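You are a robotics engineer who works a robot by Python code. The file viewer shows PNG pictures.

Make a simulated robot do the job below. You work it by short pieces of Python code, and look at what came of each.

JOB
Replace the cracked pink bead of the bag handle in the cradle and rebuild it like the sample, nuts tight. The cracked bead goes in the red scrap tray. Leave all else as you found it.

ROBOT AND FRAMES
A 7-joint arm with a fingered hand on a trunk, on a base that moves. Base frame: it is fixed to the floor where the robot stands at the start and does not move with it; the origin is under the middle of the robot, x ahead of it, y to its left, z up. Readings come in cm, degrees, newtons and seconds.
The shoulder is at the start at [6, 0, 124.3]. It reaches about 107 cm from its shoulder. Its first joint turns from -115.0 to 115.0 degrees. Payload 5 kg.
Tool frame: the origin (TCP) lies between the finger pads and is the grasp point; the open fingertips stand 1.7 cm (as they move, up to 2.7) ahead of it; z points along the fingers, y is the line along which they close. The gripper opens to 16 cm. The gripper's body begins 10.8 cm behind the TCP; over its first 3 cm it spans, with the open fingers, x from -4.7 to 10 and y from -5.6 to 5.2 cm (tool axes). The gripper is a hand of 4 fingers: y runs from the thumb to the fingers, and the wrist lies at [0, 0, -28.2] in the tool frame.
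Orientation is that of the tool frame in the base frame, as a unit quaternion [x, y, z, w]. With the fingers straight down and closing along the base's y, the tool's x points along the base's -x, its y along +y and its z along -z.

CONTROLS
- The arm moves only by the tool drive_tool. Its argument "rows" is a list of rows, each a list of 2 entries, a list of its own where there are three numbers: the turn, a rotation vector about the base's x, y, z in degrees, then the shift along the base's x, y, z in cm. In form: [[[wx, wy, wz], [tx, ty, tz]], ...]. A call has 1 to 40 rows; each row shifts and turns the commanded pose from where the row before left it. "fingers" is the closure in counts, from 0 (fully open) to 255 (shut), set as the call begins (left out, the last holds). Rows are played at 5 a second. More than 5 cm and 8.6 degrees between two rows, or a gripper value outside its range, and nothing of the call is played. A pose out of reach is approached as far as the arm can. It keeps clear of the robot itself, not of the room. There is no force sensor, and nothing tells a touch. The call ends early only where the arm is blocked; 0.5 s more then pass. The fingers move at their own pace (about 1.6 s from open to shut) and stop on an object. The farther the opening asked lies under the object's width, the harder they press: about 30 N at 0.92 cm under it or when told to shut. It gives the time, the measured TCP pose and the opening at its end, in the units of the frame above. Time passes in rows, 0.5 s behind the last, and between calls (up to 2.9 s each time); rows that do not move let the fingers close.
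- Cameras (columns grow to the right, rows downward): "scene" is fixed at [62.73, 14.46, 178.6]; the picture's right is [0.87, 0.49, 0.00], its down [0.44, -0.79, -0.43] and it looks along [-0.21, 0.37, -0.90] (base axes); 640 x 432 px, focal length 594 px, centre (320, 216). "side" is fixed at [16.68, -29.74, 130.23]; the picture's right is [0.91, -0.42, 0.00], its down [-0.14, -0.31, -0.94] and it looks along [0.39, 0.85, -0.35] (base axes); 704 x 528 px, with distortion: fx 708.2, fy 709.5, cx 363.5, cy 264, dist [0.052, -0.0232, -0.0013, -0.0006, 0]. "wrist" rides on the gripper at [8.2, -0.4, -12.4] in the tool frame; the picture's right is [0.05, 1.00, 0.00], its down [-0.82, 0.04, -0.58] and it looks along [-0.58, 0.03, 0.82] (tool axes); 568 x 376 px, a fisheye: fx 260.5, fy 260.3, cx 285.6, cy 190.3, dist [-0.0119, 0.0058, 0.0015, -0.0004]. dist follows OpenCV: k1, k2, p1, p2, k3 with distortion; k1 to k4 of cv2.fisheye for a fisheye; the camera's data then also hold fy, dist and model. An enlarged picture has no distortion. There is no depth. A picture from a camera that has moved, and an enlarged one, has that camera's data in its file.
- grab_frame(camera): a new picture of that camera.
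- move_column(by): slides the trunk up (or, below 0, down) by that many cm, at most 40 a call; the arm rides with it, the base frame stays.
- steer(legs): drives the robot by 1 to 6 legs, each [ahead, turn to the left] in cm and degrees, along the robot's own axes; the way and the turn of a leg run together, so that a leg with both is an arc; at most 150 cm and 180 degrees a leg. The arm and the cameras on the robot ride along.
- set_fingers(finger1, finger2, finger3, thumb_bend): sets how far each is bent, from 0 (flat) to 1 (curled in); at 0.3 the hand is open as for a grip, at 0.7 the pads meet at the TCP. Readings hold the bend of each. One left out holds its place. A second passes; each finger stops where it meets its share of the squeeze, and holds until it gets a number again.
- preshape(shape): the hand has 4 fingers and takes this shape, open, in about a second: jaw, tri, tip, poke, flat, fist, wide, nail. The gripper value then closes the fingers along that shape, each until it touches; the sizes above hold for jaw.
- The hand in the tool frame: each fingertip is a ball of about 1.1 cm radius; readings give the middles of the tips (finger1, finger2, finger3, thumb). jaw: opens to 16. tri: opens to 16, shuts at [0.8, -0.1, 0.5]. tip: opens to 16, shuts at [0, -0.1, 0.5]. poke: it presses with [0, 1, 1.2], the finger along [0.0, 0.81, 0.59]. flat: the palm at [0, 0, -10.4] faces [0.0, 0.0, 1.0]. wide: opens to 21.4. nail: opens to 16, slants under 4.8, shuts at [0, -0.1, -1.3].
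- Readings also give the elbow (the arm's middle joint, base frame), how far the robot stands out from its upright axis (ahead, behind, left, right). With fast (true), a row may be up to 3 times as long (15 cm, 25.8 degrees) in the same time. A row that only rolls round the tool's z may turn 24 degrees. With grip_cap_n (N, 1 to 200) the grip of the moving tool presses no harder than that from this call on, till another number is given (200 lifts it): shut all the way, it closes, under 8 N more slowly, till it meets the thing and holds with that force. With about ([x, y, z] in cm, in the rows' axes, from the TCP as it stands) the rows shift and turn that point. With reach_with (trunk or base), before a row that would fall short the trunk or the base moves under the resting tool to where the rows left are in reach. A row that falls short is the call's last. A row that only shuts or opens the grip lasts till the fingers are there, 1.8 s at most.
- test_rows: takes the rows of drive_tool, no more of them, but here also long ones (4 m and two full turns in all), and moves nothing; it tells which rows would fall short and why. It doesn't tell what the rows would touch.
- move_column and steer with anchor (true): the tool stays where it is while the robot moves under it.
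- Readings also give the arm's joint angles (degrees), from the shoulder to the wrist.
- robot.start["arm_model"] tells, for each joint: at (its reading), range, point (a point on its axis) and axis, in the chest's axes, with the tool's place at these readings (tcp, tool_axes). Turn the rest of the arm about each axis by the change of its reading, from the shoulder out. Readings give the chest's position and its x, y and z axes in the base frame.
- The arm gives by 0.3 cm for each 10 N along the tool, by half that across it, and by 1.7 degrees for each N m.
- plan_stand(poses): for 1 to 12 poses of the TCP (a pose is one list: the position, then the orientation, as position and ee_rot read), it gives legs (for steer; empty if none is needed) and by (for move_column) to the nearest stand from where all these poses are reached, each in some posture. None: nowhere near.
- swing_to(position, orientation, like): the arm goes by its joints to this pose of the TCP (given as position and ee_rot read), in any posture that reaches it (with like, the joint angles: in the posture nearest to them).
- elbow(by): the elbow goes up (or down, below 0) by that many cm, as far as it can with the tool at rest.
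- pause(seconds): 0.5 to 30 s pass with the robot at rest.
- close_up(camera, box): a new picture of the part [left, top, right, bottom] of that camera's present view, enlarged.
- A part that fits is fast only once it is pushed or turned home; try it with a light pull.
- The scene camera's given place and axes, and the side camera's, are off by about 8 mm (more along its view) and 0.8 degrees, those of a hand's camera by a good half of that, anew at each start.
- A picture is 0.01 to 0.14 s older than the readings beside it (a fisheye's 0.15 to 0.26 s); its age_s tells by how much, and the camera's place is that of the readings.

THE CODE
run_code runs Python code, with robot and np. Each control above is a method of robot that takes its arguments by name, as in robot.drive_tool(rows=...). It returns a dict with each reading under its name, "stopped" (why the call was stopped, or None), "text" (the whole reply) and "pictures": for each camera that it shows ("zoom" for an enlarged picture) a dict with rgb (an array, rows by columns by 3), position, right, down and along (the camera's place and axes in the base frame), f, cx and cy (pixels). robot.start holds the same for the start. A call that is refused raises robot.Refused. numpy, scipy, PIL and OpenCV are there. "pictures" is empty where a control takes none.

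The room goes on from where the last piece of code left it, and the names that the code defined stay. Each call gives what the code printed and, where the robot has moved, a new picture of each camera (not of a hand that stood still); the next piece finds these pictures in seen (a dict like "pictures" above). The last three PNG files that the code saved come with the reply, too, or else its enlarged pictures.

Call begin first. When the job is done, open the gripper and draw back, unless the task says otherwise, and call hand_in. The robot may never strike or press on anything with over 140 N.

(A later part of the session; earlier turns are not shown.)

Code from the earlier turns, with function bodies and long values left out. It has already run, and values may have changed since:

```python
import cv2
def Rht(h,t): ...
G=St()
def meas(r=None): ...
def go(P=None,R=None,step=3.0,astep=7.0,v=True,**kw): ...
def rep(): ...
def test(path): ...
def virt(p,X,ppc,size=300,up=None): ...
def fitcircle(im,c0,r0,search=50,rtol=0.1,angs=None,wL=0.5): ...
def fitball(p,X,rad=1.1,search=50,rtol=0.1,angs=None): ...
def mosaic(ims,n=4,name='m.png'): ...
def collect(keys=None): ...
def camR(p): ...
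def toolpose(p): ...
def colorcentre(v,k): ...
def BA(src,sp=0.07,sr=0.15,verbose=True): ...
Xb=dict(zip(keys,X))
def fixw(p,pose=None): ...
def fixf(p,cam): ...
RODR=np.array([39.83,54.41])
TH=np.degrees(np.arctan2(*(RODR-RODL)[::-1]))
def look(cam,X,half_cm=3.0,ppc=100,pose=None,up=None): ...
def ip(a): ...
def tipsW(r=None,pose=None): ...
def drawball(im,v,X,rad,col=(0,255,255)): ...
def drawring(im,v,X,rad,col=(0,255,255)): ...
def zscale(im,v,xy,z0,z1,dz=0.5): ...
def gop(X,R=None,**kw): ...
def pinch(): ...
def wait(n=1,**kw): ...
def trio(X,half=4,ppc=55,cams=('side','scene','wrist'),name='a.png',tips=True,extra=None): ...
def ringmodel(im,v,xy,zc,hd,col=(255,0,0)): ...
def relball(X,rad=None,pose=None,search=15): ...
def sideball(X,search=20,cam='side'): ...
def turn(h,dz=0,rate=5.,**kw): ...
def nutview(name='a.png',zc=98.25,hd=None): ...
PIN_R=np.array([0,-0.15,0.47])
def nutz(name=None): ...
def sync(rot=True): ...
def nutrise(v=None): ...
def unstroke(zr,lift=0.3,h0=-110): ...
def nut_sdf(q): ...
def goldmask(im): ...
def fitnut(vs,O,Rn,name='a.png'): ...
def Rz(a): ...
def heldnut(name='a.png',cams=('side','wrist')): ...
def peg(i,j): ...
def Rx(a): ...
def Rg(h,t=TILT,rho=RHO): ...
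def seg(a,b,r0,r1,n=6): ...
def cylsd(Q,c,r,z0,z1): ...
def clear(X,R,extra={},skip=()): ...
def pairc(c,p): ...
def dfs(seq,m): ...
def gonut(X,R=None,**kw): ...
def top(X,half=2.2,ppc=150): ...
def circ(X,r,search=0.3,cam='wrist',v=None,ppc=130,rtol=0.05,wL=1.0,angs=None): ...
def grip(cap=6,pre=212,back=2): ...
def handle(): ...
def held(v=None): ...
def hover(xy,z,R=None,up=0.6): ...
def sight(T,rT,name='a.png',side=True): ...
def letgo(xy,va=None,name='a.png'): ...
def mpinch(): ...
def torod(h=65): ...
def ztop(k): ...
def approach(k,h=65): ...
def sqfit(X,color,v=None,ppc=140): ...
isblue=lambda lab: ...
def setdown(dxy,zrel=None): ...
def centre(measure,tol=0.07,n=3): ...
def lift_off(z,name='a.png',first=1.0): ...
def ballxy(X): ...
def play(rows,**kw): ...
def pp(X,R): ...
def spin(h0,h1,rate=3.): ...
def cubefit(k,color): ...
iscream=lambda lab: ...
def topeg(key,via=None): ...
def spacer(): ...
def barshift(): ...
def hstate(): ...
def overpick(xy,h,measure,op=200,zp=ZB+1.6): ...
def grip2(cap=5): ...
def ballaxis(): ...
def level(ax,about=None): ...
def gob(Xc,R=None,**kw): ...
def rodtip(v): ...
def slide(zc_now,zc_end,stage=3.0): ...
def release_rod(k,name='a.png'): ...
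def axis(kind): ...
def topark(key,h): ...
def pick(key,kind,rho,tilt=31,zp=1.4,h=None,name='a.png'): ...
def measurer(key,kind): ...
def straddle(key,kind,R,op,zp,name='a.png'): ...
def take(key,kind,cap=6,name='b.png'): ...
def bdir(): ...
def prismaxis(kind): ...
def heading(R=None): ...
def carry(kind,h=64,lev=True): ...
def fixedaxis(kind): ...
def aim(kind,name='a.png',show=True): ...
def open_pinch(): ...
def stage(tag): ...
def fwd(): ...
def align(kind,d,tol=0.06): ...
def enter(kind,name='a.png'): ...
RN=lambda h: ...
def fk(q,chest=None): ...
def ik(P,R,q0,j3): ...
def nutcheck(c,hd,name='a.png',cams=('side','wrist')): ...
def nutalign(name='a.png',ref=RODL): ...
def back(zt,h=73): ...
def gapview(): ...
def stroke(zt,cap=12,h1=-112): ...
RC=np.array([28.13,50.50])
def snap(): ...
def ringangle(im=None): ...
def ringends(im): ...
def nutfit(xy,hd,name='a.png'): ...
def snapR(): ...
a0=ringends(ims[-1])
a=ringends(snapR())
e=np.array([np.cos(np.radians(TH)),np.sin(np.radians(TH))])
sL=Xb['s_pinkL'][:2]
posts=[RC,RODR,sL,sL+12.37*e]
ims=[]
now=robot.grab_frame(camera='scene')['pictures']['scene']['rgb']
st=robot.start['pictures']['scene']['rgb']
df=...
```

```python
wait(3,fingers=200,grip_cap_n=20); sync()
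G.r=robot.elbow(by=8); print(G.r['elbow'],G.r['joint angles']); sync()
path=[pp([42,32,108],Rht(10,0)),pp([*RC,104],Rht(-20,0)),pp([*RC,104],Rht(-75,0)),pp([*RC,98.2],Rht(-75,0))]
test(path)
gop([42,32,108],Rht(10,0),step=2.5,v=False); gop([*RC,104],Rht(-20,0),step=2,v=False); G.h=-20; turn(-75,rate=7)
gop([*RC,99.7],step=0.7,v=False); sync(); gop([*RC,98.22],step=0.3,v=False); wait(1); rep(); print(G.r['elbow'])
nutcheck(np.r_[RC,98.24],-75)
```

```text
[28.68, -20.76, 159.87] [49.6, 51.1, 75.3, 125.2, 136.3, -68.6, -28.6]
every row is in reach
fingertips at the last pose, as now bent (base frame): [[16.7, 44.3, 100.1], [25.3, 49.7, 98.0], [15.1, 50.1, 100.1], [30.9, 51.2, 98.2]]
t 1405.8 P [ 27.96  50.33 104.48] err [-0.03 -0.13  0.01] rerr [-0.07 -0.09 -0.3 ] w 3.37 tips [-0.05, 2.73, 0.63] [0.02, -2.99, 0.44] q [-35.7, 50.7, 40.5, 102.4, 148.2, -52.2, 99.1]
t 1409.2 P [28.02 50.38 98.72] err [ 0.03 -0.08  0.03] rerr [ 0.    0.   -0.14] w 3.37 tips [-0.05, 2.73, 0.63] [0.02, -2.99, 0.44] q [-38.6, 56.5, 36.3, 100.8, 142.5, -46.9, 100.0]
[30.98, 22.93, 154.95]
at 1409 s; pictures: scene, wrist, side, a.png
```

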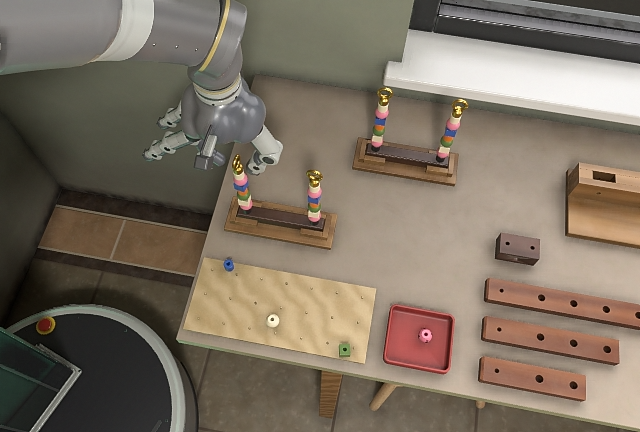

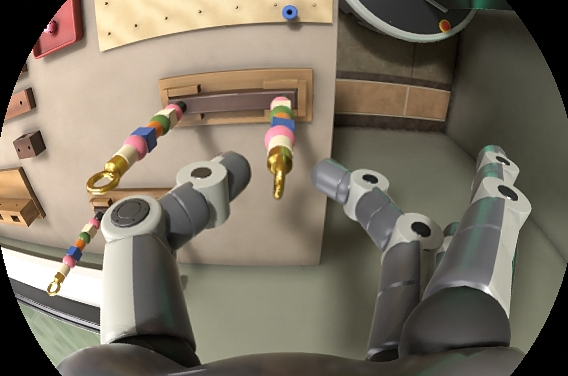

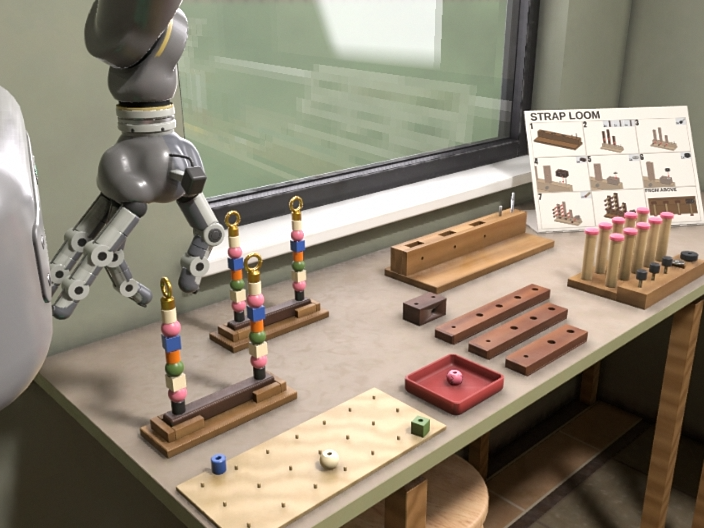

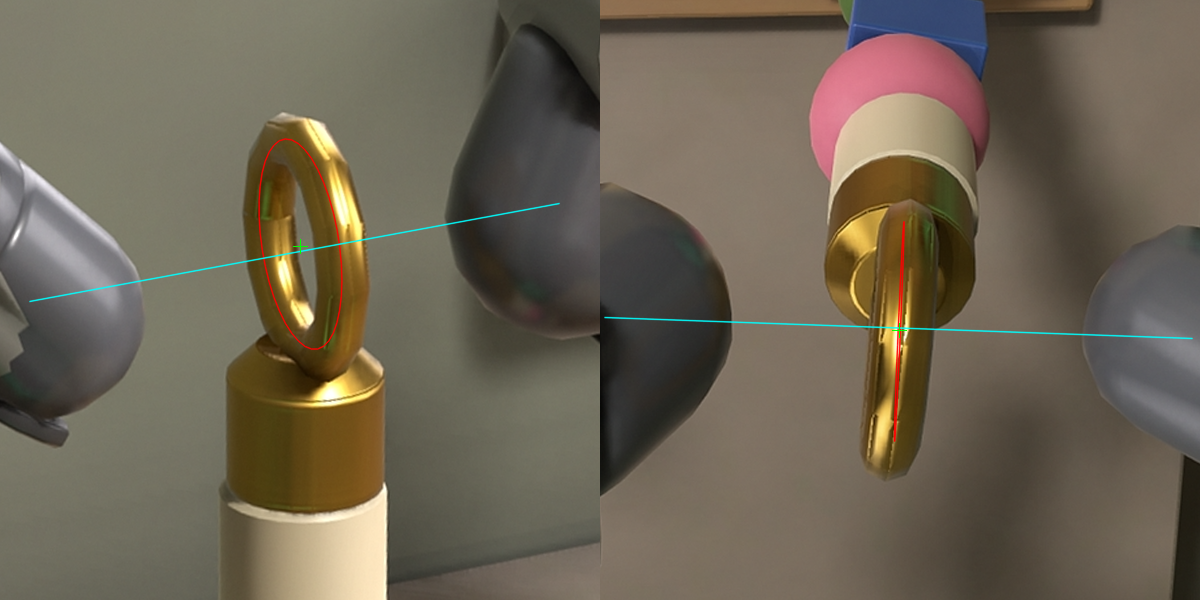

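```python
wait(1,fingers=228); wait(3,fingers=255,grip_cap_n=20); ims=[snapR()]; print(ringends(ims[-1]))
for h1 in (-60,-45,-25,20,72):
    turn(h1,rate=3 if h1<-20 else 6,dz=0.005); ims.append(snapR()); a=ringends(ims[-1]); print('ring angle',a,hstate())
    if a<-26: break
mosaic(ims,3,'b.png')
```

```text
-6.8
t 1413.5 P [28.07 50.28 98.66] err [ 0.07 -0.14 -0.04] rerr [-0.28  0.43 -0.26] w 0.0 tips [0.0, 0.86, 0.74] [-0.04, -1.13, 0.45] q [-35.9, 58.3, 39.9, 100.5, 140.0, -49.8, 87.6]
ring angle -13.7 (array([0.  , 0.02, 0.58]), array([0.07, 0.  , 0.98]))
t 1414.9 P [28.01 50.21 98.62] err [-0.01 -0.18 -0.08] rerr [-0.19  0.45 -0.39] w 0.0 tips [0.0, 0.86, 0.74] [-0.04, -1.13, 0.45] q [-33.7, 59.8, 43.0, 100.7, 137.0, -52.0, 75.5]
ring angle -12.0 (array([-0.02,  0.07,  0.62]), array([0.06, 0.  , 0.98]))
t 1416.6 P [28.05 50.1  98.6 ] err [-0.02 -0.26 -0.11] rerr [-0.58  0.01 -0.65] w 0.0 tips [0.0, 0.86, 0.74] [-0.04, -1.13, 0.45] q [-30.9, 62.5, 47.5, 100.6, 132.9, -56.1, 60.1]
ring angle -11.5 (array([-0.  ,  0.04,  0.58]), array([0.06, 0.  , 0.98]))
t 1418.8 P [28.16 50.15 98.7 ] err [-0.02 -0.21 -0.01] rerr [-0.41 -0.31 -0.42] w 0.0 tips [0.0, 0.86, 0.74] [0.0, -1.0, 0.41] q [-25.7, 68.2, 55.7, 100.9, 126.3, -64.1, 21.5]
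ring angle -10.9 (array([-0.02,  0.08,  0.58]), array([0.04, 0.  , 0.98]))
t 1421.1 P [28.35 50.36 98.55] err [ 0.08 -0.09 -0.16] rerr [-0.1  -0.64 -0.23] w 0.0 tips [-0.06, 0.85, 0.6] [0.0, -1.0, 0.41] q [-21.3, 75.2, 63.8, 100.9, 121.0, -73.6, -25.0]
ring angle -10.2 (array([-0.02, -0.03,  0.6 ]), array([ 0.  , -0.01,  0.97]))
at 1421 s; pictures: scene, wrist, side, b.png
```

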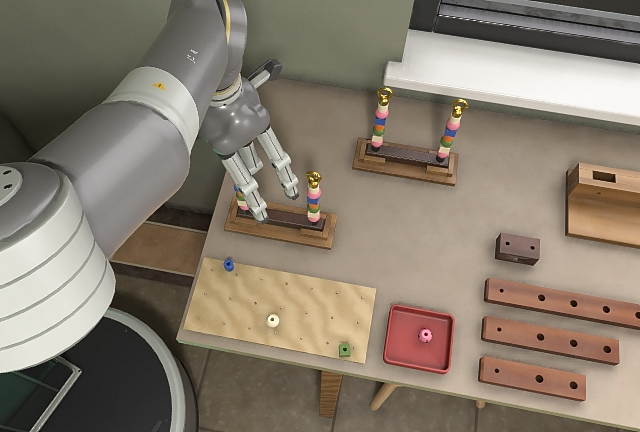

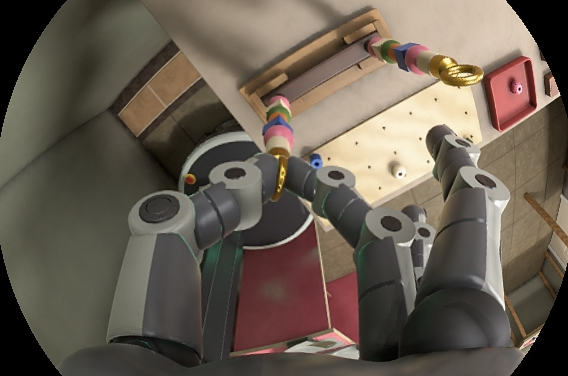

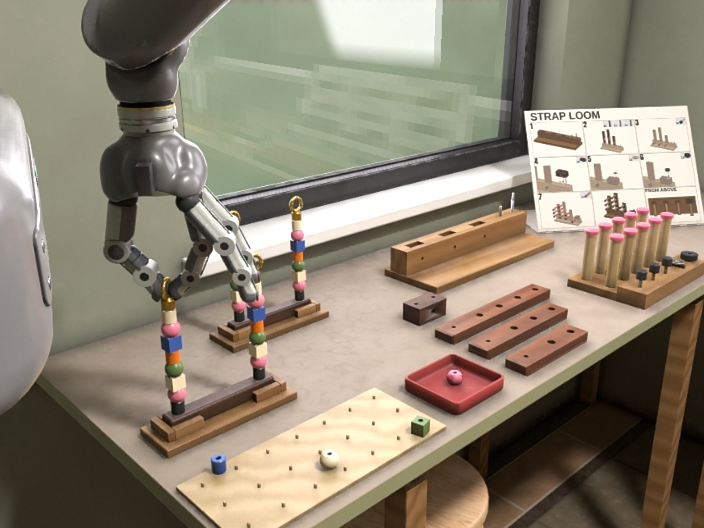

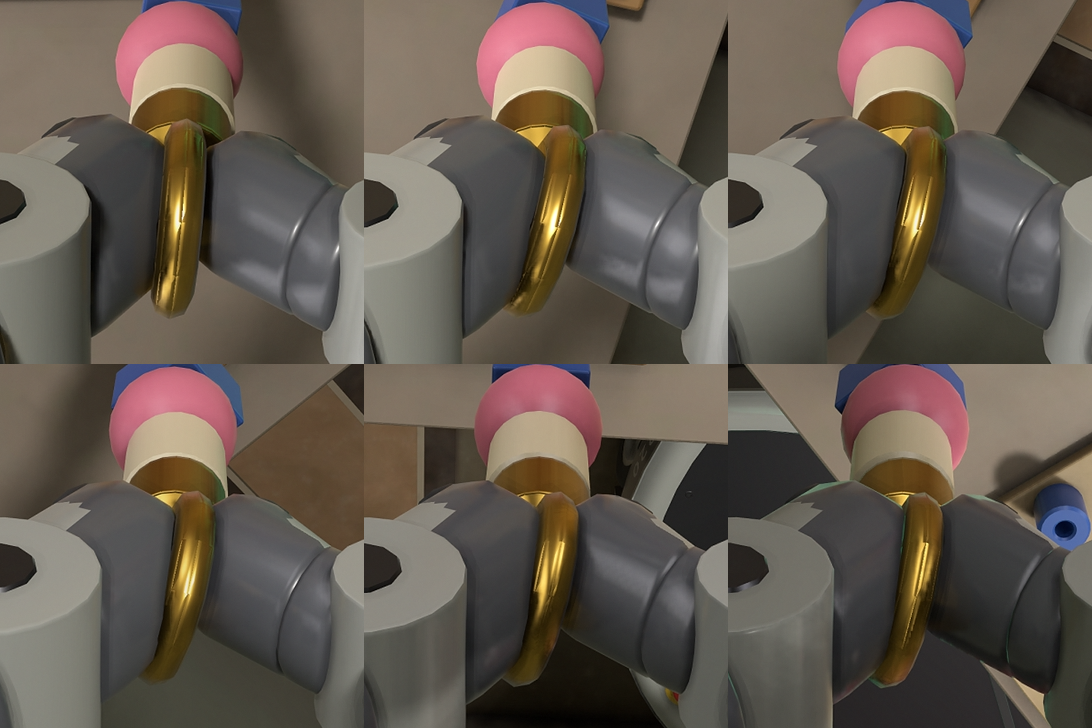

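```python
G.un=139
def loosen(zt,h0=-114,h1=73):
    turn(h0,rate=8.5); sync(); gop([*RC,zt-1.33],Rht(G.h,0),v=False); wait(1,fingers=215)
    pre=snapR()
    wait(1,fingers=228); wait(3,fingers=255,grip_cap_n=12)
    turn(h1,rate=6,dz=0.03); G.un+=180; post=snapR()
    wait(2,fingers=185); z=nutrise()[0]; print('backed off',G.un,'ring top',round(z,3),'angles',ringends(post),hstate())
    return z,np.vstack([pre,post])
wait(2,fingers=185); zt=nutrise()[0]; print(zt); ims=[]
for i in range(3):
    zt,im=loosen(zt); ims.append(im)
mosaic(ims,3,'b.png')
```

```text
99.55879113701228
t 1427.8 P [28.04 50.43 98.8 ] err [ 0.05 -0.13  0.09] rerr [ 0.03  0.16 -0.34] w 4.44 tips [-0.04, 3.29, 0.67] [0.04, -3.5, 0.56] q [-42.7, 54.1, 30.7, 100.8, 148.6, -43.5, 133.8]
t 1439.3 P [28.27 50.45 98.76] err [-0.   -0.01  0.03] rerr [-0.14 -0.39 -0.25] w 0.02 tips [-0.01, 0.88, 0.72] [0.05, -1.15, 0.36] q [-20.6, 77.8, 66.0, 100.4, 119.9, -76.6, -24.9]
backed off 319 ring top 99.636 angles -4.3 (array([0.01, 0.01, 0.6 ]), array([0.04, 0.03, 0.95]))
t 1445.8 P [28.09 50.55 98.71] err [ 0.1  -0.01 -0.02] rerr [-0.03  0.25 -0.5 ] w 4.21 tips [0.01, 3.22, 0.75] [0.04, -3.54, 0.45] q [-42.7, 54.5, 30.7, 100.3, 148.6, -43.6, 133.8]
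t 1457.4 P [28.29 50.31 98.67] err [ 0.02 -0.15 -0.14] rerr [-0.14 -0.39  0.42] w 0.01 tips [-0.06, 0.85, 0.66] [0.02, -1.27, 0.37] q [-20.2, 77.9, 66.5, 100.6, 120.0, -77.1, -25.2]
backed off 499 ring top 99.684 angles -2.7 (array([0.01, 0.01, 0.61]), array([0.05, 0.03, 0.96]))
t 1463.9 P [28.   50.6  98.53] err [ 0.01  0.04 -0.28] rerr [ 0.19 -0.29 -0.08] w 4.31 tips [-0.01, 3.18, 0.65] [0.01, -3.44, 0.41] q [-42.8, 54.4, 30.7, 100.6, 147.6, -43.3, 134.2]
t 1475.6 P [28.29 50.43 98.88] err [ 0.02 -0.03  0.03] rerr [ 0.16 -0.02  0.17] w 0.0 tips [-0.04, 0.81, 0.47] [-0.01, -1.19, 0.41] q [-20.0, 77.8, 66.6, 100.6, 120.2, -76.9, -25.2]
backed off 679 ring top 99.703 angles -8.0 (array([0.01, 0.01, 0.61]), array([0.07, 0.01, 0.96]))
at 1478 s; pictures: scene, wrist, side, b.png
```

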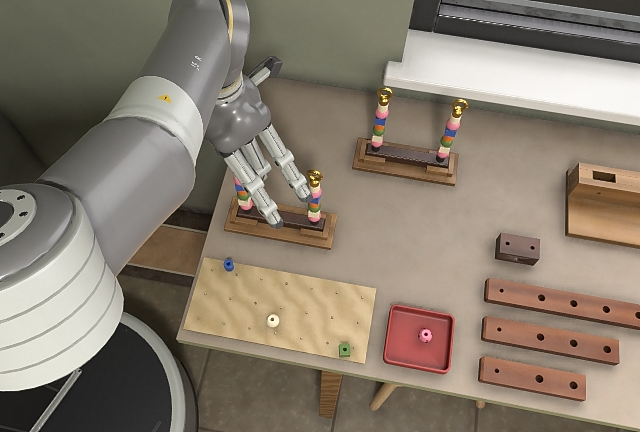

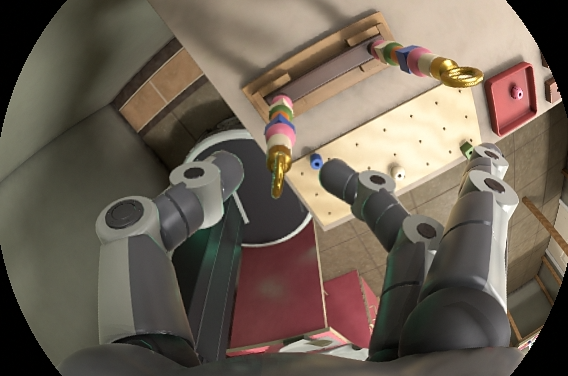

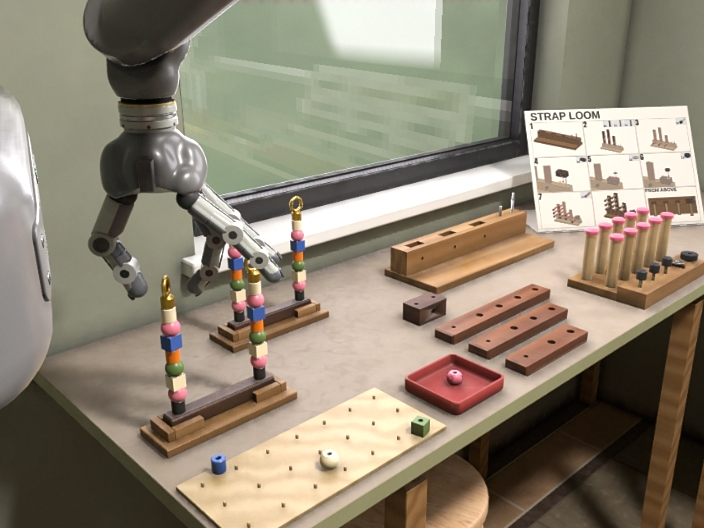

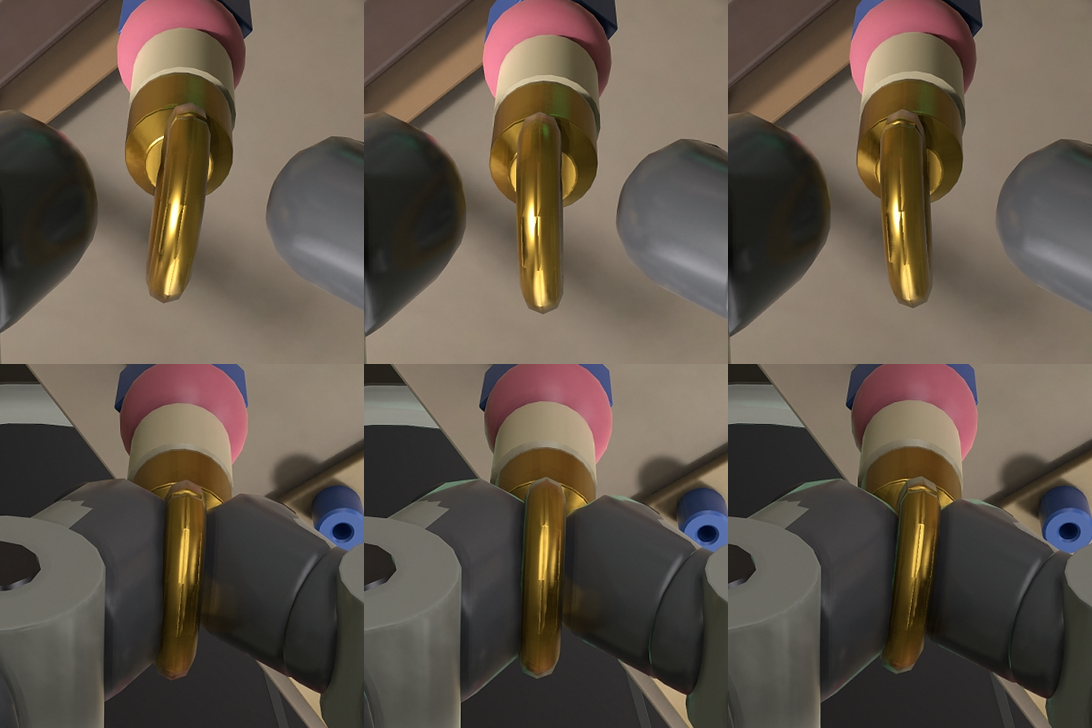

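```python
ims=[]
for i in range(3):
    zt,im=loosen(zt,h0=-112); ims.append(im)
mosaic(ims,3,'b.png'); mosaic([gapview()],1,'a.png')
```

```text
t 1482.4 P [28.01 50.64 98.9 ] err [0.02 0.08 0.05] rerr [ 0.29 -0.22 -0.17] w 4.27 tips [0.0, 3.19, 0.64] [-0.03, -3.4, 0.47] q [-42.1, 54.4, 31.6, 100.8, 147.0, -43.7, 132.8]
t 1493.8 P [28.26 50.52 98.95] err [-0.01  0.06  0.08] rerr [-0.12 -0.23  0.17] w 0.0 tips [-0.01, 0.67, 0.49] [-0.04, -1.24, 0.39] q [-19.9, 78.2, 67.0, 100.6, 120.1, -77.8, -24.7]
backed off 859 ring top 99.761 angles -4.3 (array([0.01, 0.01, 0.61]), array([0.04, 0.03, 0.96]))
t 1500.2 P [28.11 50.61 98.85] err [ 0.12  0.05 -0.02] rerr [ 0.22 -0.13  0.14] w 4.42 tips [-0.05, 3.19, 0.64] [0.04, -3.44, 0.46] q [-42.1, 54.3, 31.6, 100.8, 147.2, -43.8, 132.6]
t 1511.1 P [28.29 50.34 99.03] err [ 0.02 -0.12  0.1 ] rerr [-0.09 -0.07  0.33] w 0.02 tips [0.02, 0.83, 0.56] [0.05, -1.12, 0.42] q [-19.8, 78.4, 67.0, 100.7, 119.8, -77.5, -25.0]
backed off 1039 ring top 99.771 angles -4.6 (array([-0.  , -0.  ,  0.59]), array([ 0.06, -0.03,  0.96]))
t 1518.1 P [27.96 50.55 98.91] err [-0.03 -0.01 -0.02] rerr [ 0.29 -0.22  0.24] w 4.2 tips [0.03, 3.23, 0.65] [0.04, -3.42, 0.57] q [-41.8, 54.4, 32.1, 100.9, 146.7, -44.1, 133.0]
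t 1529.6 P [28.45 50.31 98.98] err [ 0.18 -0.15  0.04] rerr [ 0.14 -0.18  0.33] w 0.01 tips [0.06, 0.79, 0.58] [-0.01, -1.17, 0.3] q [-19.5, 78.6, 67.2, 100.9, 119.4, -77.7, -24.8]
backed off 1219 ring top 99.819 angles -0.7 (array([-0.01, -0.  ,  0.57]), array([ 0.05, -0.03,  0.96]))
at 1531 s; pictures: scene, wrist, side, b.png, a.png
```

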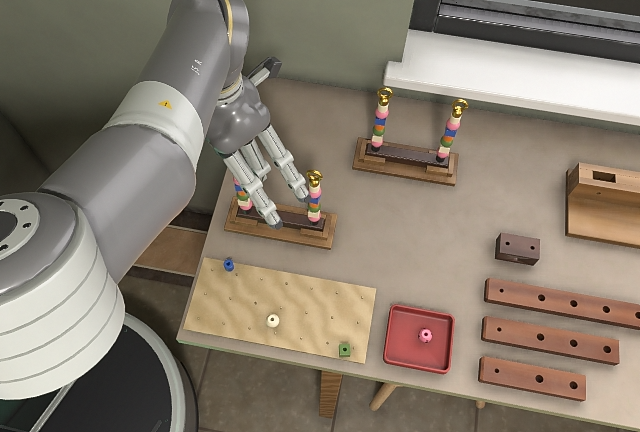

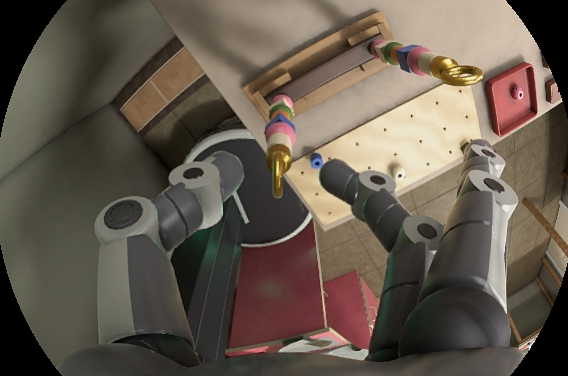

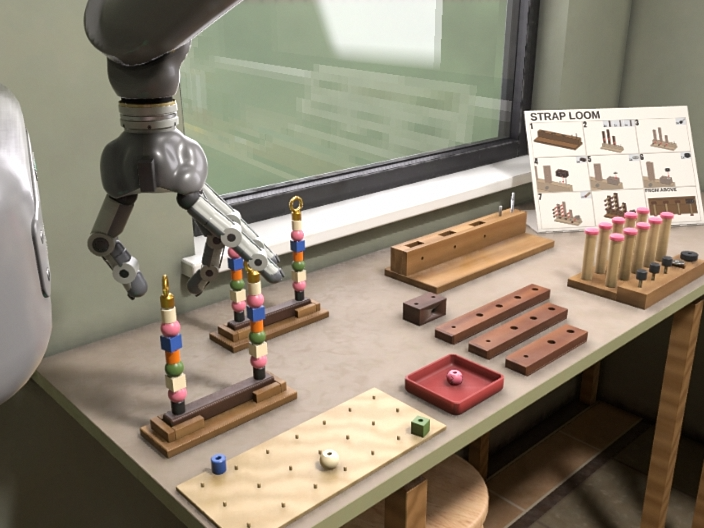

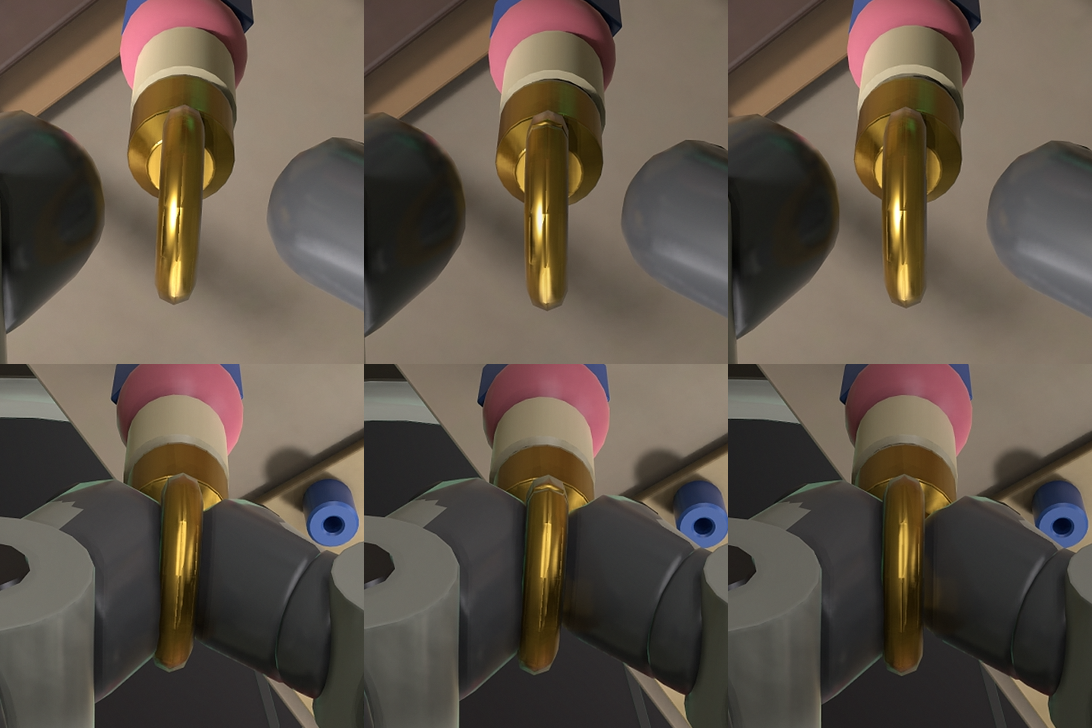

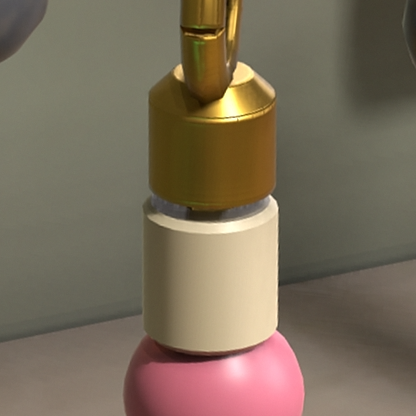

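```python
turn(-107,rate=8.5); sync()
PIN=np.array([0,-0.05,0.55]); RT=lambda h:Rht(h,0)@Rx(-7.5)
gop([*RC,98.49],RT(-107),astep=3,v=False); wait(1,fingers=215); nutcheck(np.r_[RC,98.49],-107)
wait(1,fingers=228); wait(3,fingers=255,grip_cap_n=10); G.r=robot.set_fingers(finger1=0.0,finger3=0.0)
spin(-107,-17,rate=5); go(G.P+[0,0,0.03],v=False); spin(-17,74,rate=5); wait(1); rep()
z0,va=nutrise(); s0=sideball(Xb['pinkL']); b0=barshift()
go(G.P+[0,0,0.3],step=0.1,v=False); wait(1)
z1,vb=nutrise(); s1=sideball(Xb['pinkL']); print(z0,s0,b0,z1,s1,barshift())
mosaic([va['rgb'],vb['rgb']],2,'b.png')
```

```text
t 1536.0 P [28.01 50.52 98.97] err [ 0.02 -0.02  0.03] rerr [ 0.14 -0.18  0.17] w 4.48 tips [0.01, 3.2, 0.56] [-0.01, -3.52, 0.34] q [-40.5, 54.9, 33.9, 101.0, 145.2, -45.3, 129.5]
t 1551.7 P [28.06 50.49 99.  ] err [-0.05 -0.02 -0.07] rerr [-0.43  0.19  0.49] w 10.79 tips [-0.08, 0.72, 0.61] [-0.05, -0.92, 0.37] q [-22.6, 80.2, 69.0, 101.1, 116.5, -87.3, -16.6]
99.87645001763768 [0.1  0.05 0.58] [0.09 0.   0.97] 100.11651948595743 [0.1  0.06 0.59] [ 0.09 -0.01  0.97]
at 1553 s; pictures: scene, wrist, side, a.png, b.png
```

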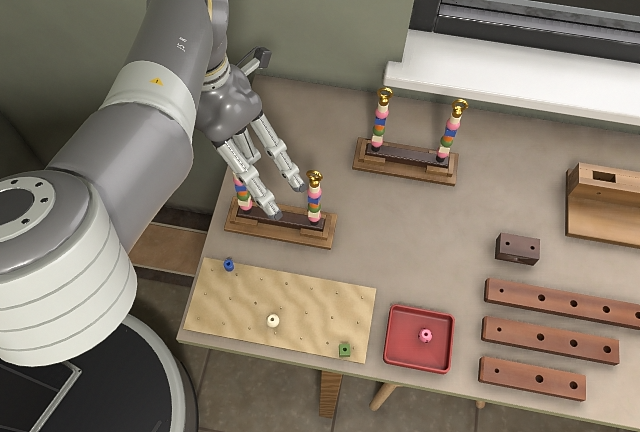

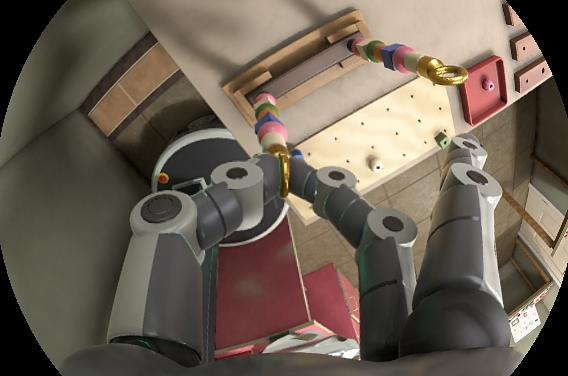

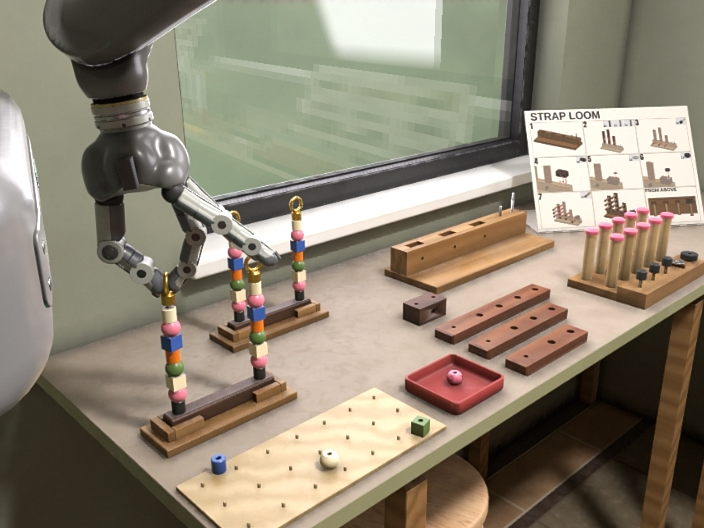

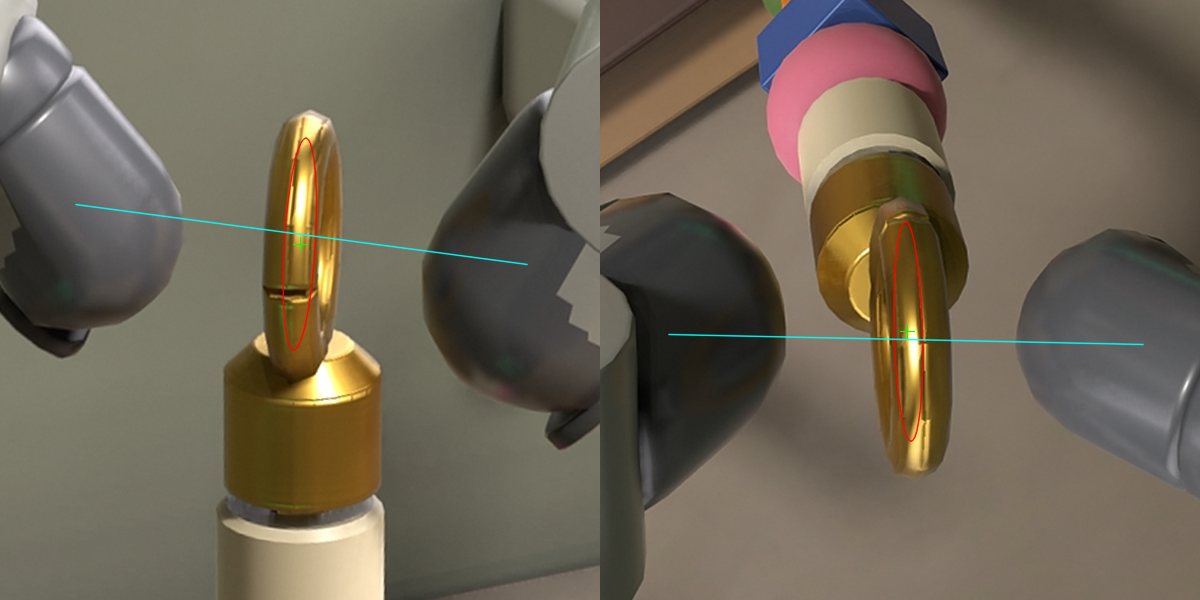

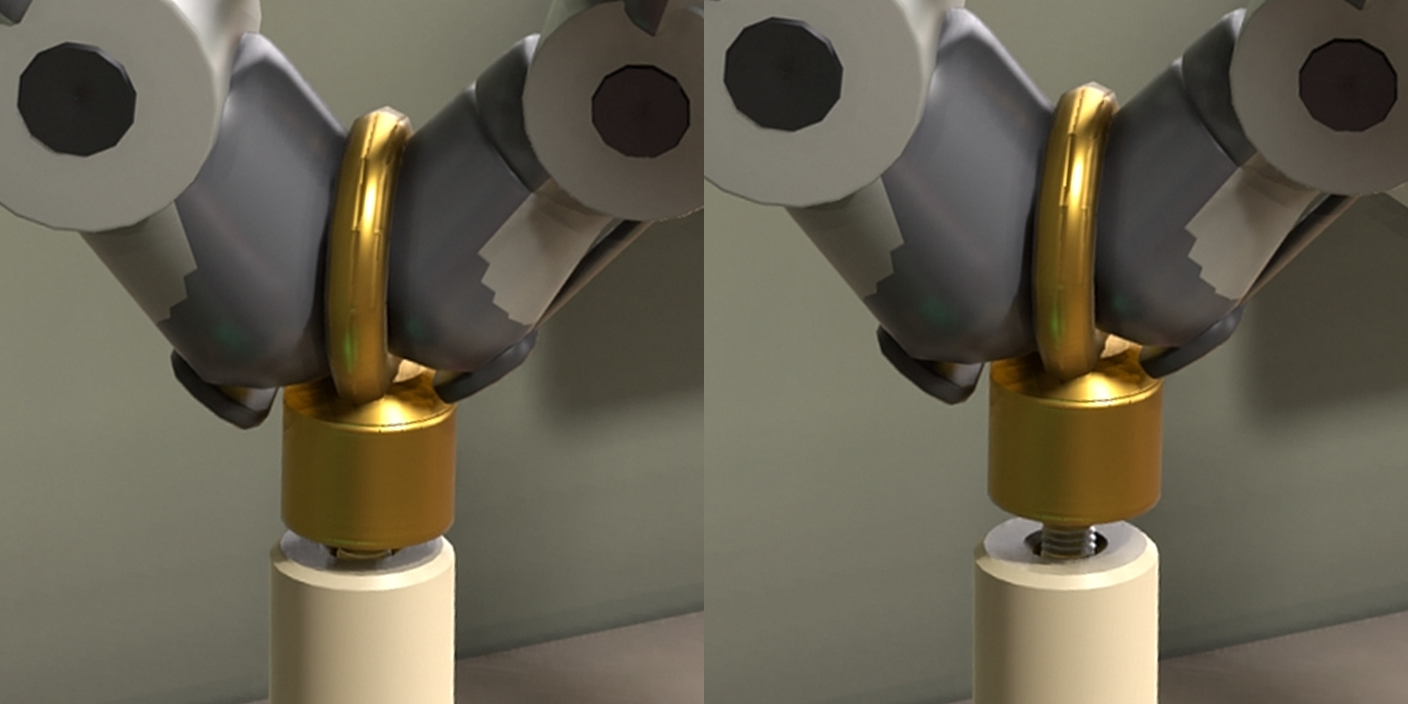

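```python
go(G.P+[0,0,0.07],v=False)
spin(74,-21,rate=4); wait(1); rep(); print(hstate()); a=snapR()
go(G.P+[0,0,-0.58],step=0.06,v=False); wait(2); rep(); print(hstate()); b=snapR()
go(G.P+[0,0,0.04],v=False)
spin(-21,-66,rate=4); print(nutrise()[0]); spin(-66,-110,rate=4); wait(1); rep(); z,v=nutrise(); print('ring top',z,hstate())
mosaic([a,b,snapR()],3,'b.png'); mosaic([v['rgb']],1,'a.png')
```

```text
t 1559.0 P [28.24 50.33 99.37] err [ 0.1  -0.19 -0.07] rerr [ 0.36 -0.15  0.34] w 10.78 tips [-0.08, 0.72, 0.61] [-0.05, -0.92, 0.37] q [-28.2, 70.3, 56.6, 93.6, 137.0, -74.2, 58.4]
(array([0.01, 0.  , 0.59]), array([ 0.07, -0.01,  0.98]))
t 1562.0 P [28.22 50.35 98.93] err [ 0.08 -0.17  0.07] rerr [ 0.36 -0.15  0.34] w 10.51 tips [0.03, 0.75, 0.52] [-0.01, -0.96, 0.33] q [-28.4, 70.8, 56.2, 93.1, 136.8, -74.0, 58.2]
(array([-0.02, -0.04,  0.58]), array([ 0.01, -0.03,  0.98]))
99.81875887538862
t 1567.9 P [28.19 50.34 99.01] err [ 0.04 -0.15  0.11] rerr [0.15 0.29 0.25] w 10.5 tips [0.0, 0.95, 0.46] [-0.01, -0.96, 0.33] q [-31.7, 58.8, 40.6, 99.9, 147.9, -46.1, 125.1]
ring top 99.81875887538862 (array([-0.02, -0.05,  0.61]), array([ 0.  , -0.03,  0.98]))
at 1568 s; pictures: scene, wrist, side, b.png, a.png
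```

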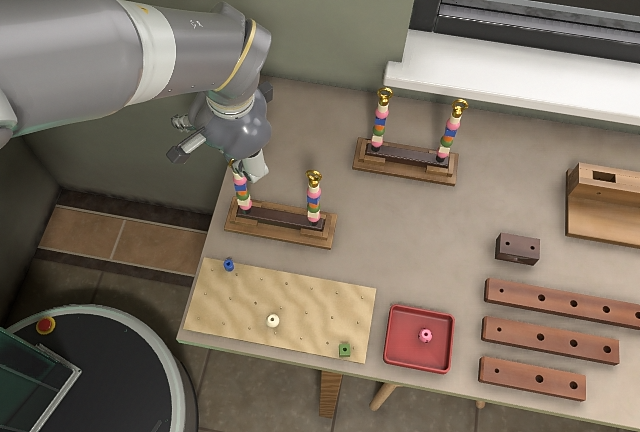

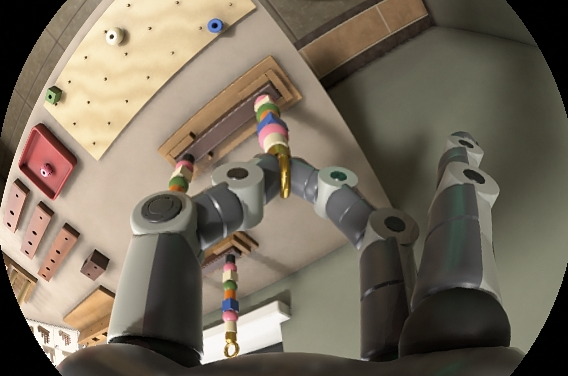

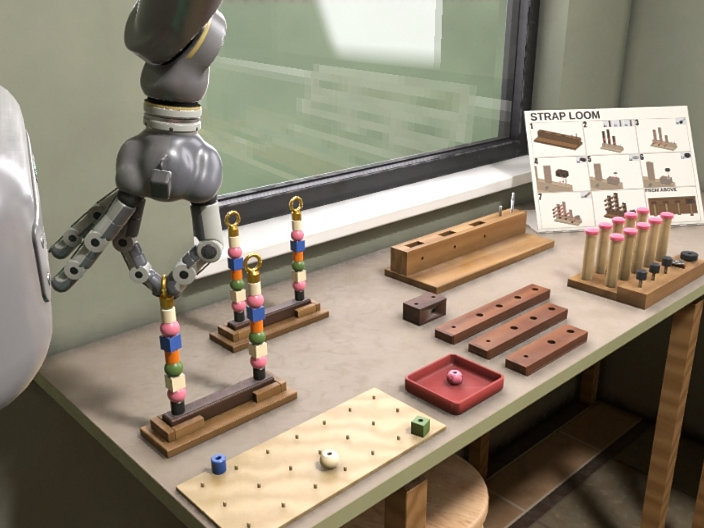

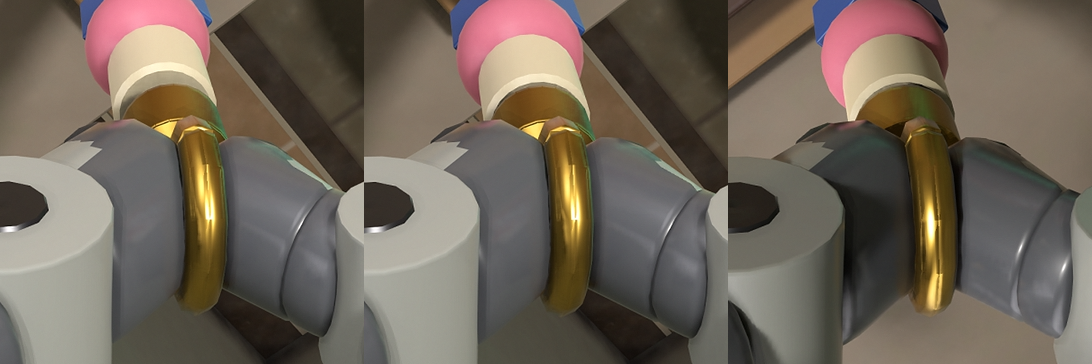

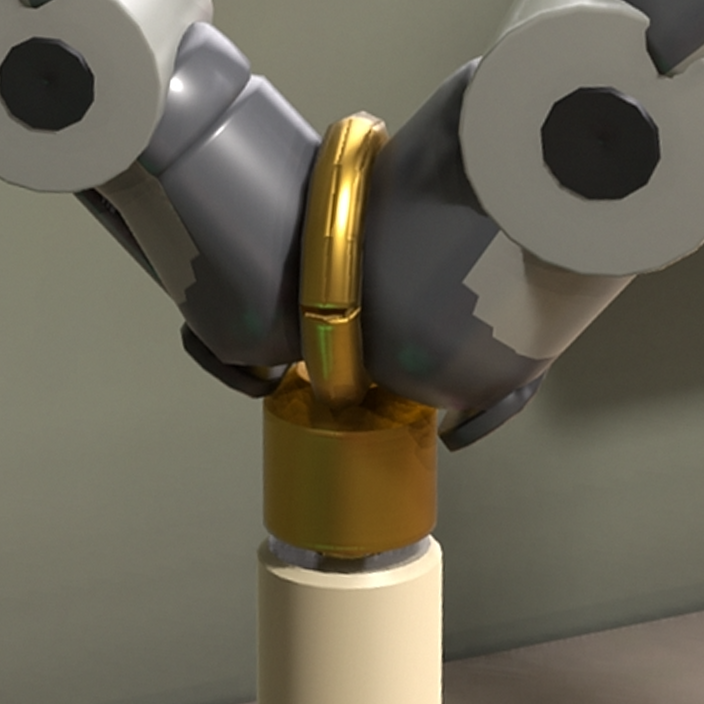

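```python
G.tight=89
go(G.P+[0,0,0.08],v=False)
wait(2,fingers=185); zt=nutrise()[0]; print('released',zt)
PIN=PIN_R
gop([*RC,zt-1.3],Rht(-110,0),astep=3,v=False); G.h=-110
back(zt,72); ims=[]
for i in range(3):
    zt,im=stroke(zt); ims.append(im)
mosaic(ims,len(ims),'b.png')
```

```text
released 99.81875887538862
t 1576.1 P [28.3  50.45 98.91] err [ 0.03 -0.   -0.08] rerr [-0.09 -0.07  0.34] w 4.24 tips [0.01, 3.22, 0.63] [0.03, -3.38, 0.4] q [-19.2, 79.4, 68.3, 100.6, 119.7, -79.2, -23.5]
t 1588.0 P [28.02 50.6  98.92] err [ 0.03  0.04 -0.03] rerr [ 0.19  0.13 -0.17] w 0.0 tips [0.01, 0.75, 0.69] [0.0, -1.15, 0.39] q [-39.5, 55.6, 35.1, 100.8, 144.1, -45.9, 135.7]
turned 273 ring top 99.79 (array([ 0.07, -0.03,  0.61]), array([ 0.1 , -0.01,  0.98]))
t 1595.0 P [28.33 50.28 99.01] err [ 0.06 -0.17  0.06] rerr [-0.13  0.19  0.34] w 4.22 tips [0.04, 3.27, 0.77] [0.0, -3.52, 0.46] q [-19.0, 79.8, 68.7, 100.7, 119.6, -79.8, -23.2]
t 1606.4 P [27.78 50.6  98.94] err [-0.21  0.04  0.02] rerr [-0.29  0.22 -0.43] w 0.02 tips [-0.03, 0.83, 0.59] [0.07, -1.15, 0.35] q [-39.6, 55.9, 35.2, 100.3, 144.6, -46.7, 135.8]
turned 457 ring top 99.751 (array([ 0.07, -0.03,  0.59]), array([0.07, 0.  , 0.98]))
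t 1613.1 P [28.23 50.55 98.76] err [-0.04  0.1  -0.16] rerr [-0.13  0.19 -0.14] w 4.4 tips [-0.08, 3.16, 0.61] [-0.03, -3.38, 0.39] q [-19.5, 79.4, 68.4, 100.3, 120.0, -79.5, -23.1]
t 1624.9 P [27.9 50.6 98.9] err [-0.09  0.04  0.02] rerr [ 0.13  0.22 -0.27] w 0.0 tips [0.11, 0.84, 0.65] [-0.04, -0.96, 0.38] q [-39.3, 55.9, 35.6, 100.6, 144.1, -46.5, 135.9]
turned 641 ring top 99.694 (array([ 0.02, -0.04,  0.59]), array([ 0.03, -0.03,  0.98]))
t 1631.3 P [28.18 50.51 98.93] err [-0.09  0.06  0.05] rerr [ 0.09  0.07 -0.23] w 4.3 tips [0.03, 3.34, 0.53] [-0.01, -3.4, 0.4] q [-19.0, 80.1, 69.0, 100.6, 119.3, -79.9, -22.8]
at 1633 s; pictures: scene, wrist, side, b.png
```

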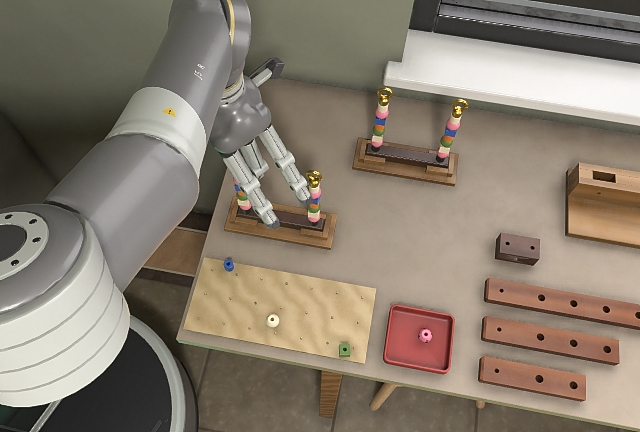

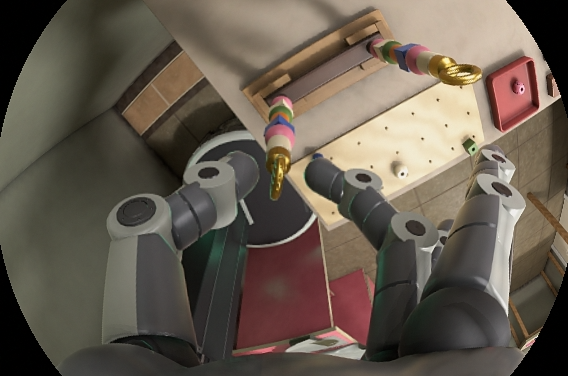

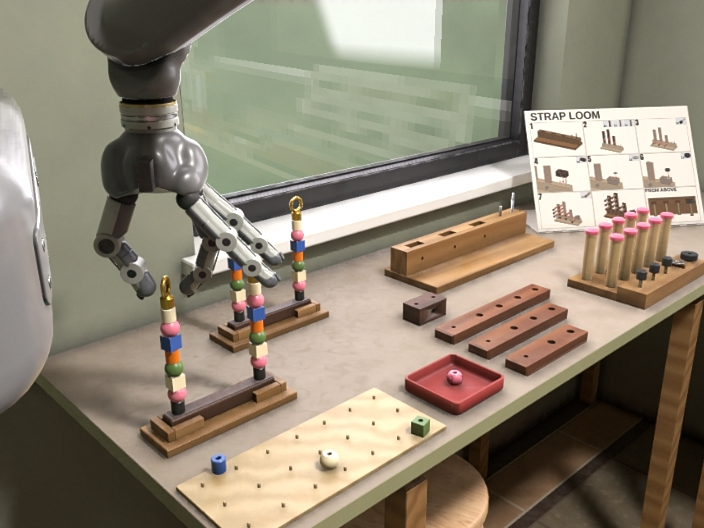

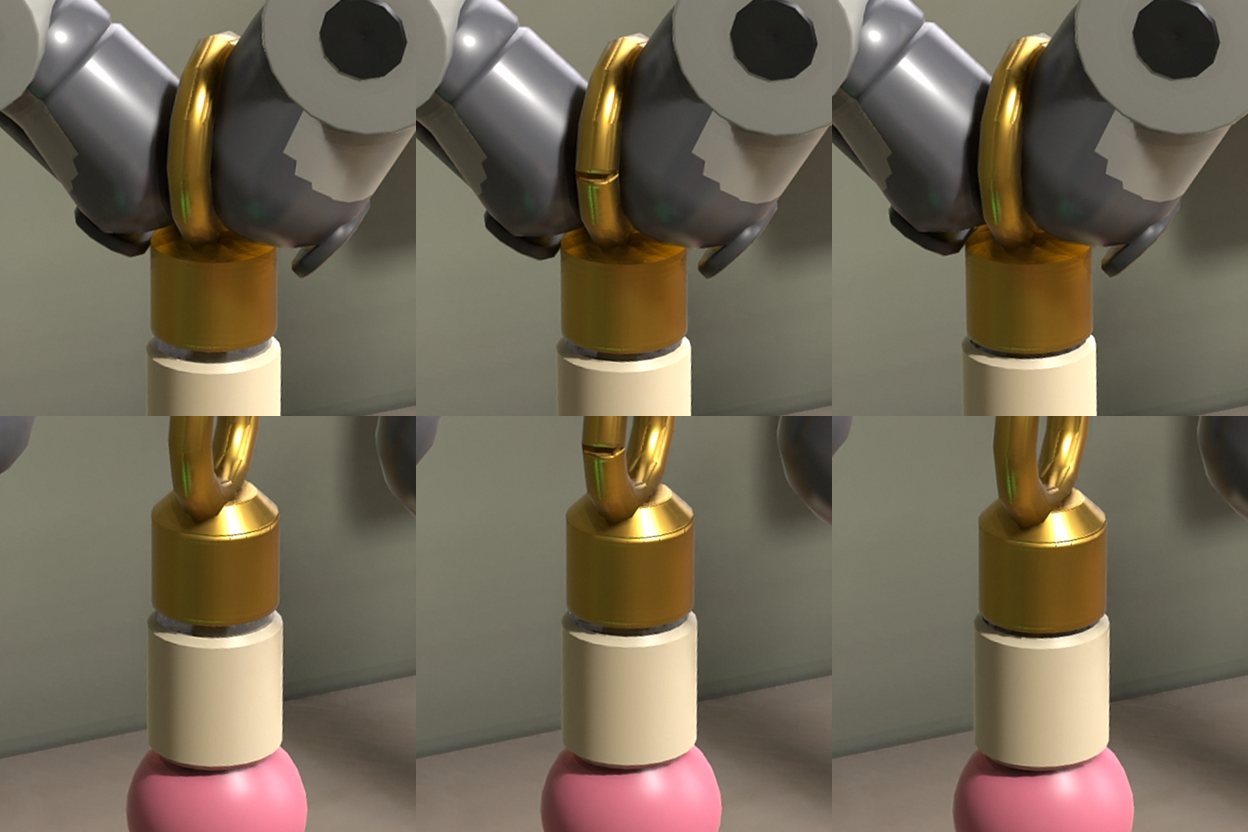

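```python
ims=[]; turn(69,rate=5)
for i in range(3):
    zt,im=stroke(zt,cap=14,h1=-110); ims.append(im)
mosaic(ims,len(ims),'b.png'); nutcheck(np.r_[RC,zt-1.3],70)
```

```text
t 1633.6 P [28.4  50.4  98.84] err [ 0.13 -0.05 -0.02] rerr [ 0.03  0.16 -0.6 ] w 2.48 tips [0.05, 2.38, 0.73] [0.06, -2.44, 0.37] q [-19.1, 79.6, 68.3, 100.6, 119.5, -79.0, -19.8]
t 1643.8 P [27.98 50.56 98.83] err [-0.01  0.01  0.01] rerr [ 0.06  0.32 -0.62] w 0.0 tips [-0.01, 0.85, 0.55] [0.03, -1.11, 0.44] q [-38.5, 56.3, 36.5, 100.4, 143.4, -47.3, 134.8]
turned 820 ring top 99.674 (array([ 0.07, -0.02,  0.6 ]), array([ 0.09, -0.01,  0.98]))
t 1650.2 P [28.33 50.43 98.78] err [ 0.06 -0.02 -0.04] rerr [-0.07  0.09 -0.39] w 4.37 tips [0.06, 3.17, 0.61] [-0.02, -3.41, 0.43] q [-19.0, 80.5, 69.0, 100.3, 119.1, -80.3, -22.5]
t 1661.9 P [28.02 50.51 98.89] err [ 0.03 -0.04  0.09] rerr [ 0.16 -0.03 -0.62] w 0.0 tips [0.03, 0.79, 0.51] [-0.01, -1.09, 0.34] q [-38.9, 56.0, 36.1, 100.7, 143.3, -47.0, 135.1]
turned 1002 ring top 99.655 (array([ 0.04, -0.03,  0.6 ]), array([0.03, 0.01, 0.98]))
t 1668.3 P [28.19 50.39 98.75] err [-0.08 -0.06 -0.05] rerr [-0.13  0.19 -0.48] w 4.32 tips [-0.06, 3.17, 0.55] [-0.06, -3.56, 0.44] q [-19.0, 80.1, 68.8, 100.5, 119.4, -79.9, -22.5]
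t 1680.4 P [27.97 50.58 98.77] err [-0.02  0.03 -0.02] rerr [-0.13  0.19  0.05] w 0.01 tips [-0.06, 0.75, 0.59] [0.03, -1.19, 0.37] q [-38.6, 56.4, 36.6, 100.3, 143.5, -47.7, 134.5]
turned 1184 ring top 99.617 (array([ 0.01, -0.04,  0.59]), array([0.  , 0.  , 0.98]))
t 1687.2 P [28.33 50.47 99.  ] err [0.06 0.02 0.21] rerr [-0.09 -0.07 -0.23] w 4.35 tips [0.03, 3.31, 0.63] [-0.02, -3.41, 0.38] q [-19.0, 80.1, 69.1, 100.5, 119.4, -80.5, -22.4]
at 1689 s; pictures: scene, wrist, side, b.png, a.png
```

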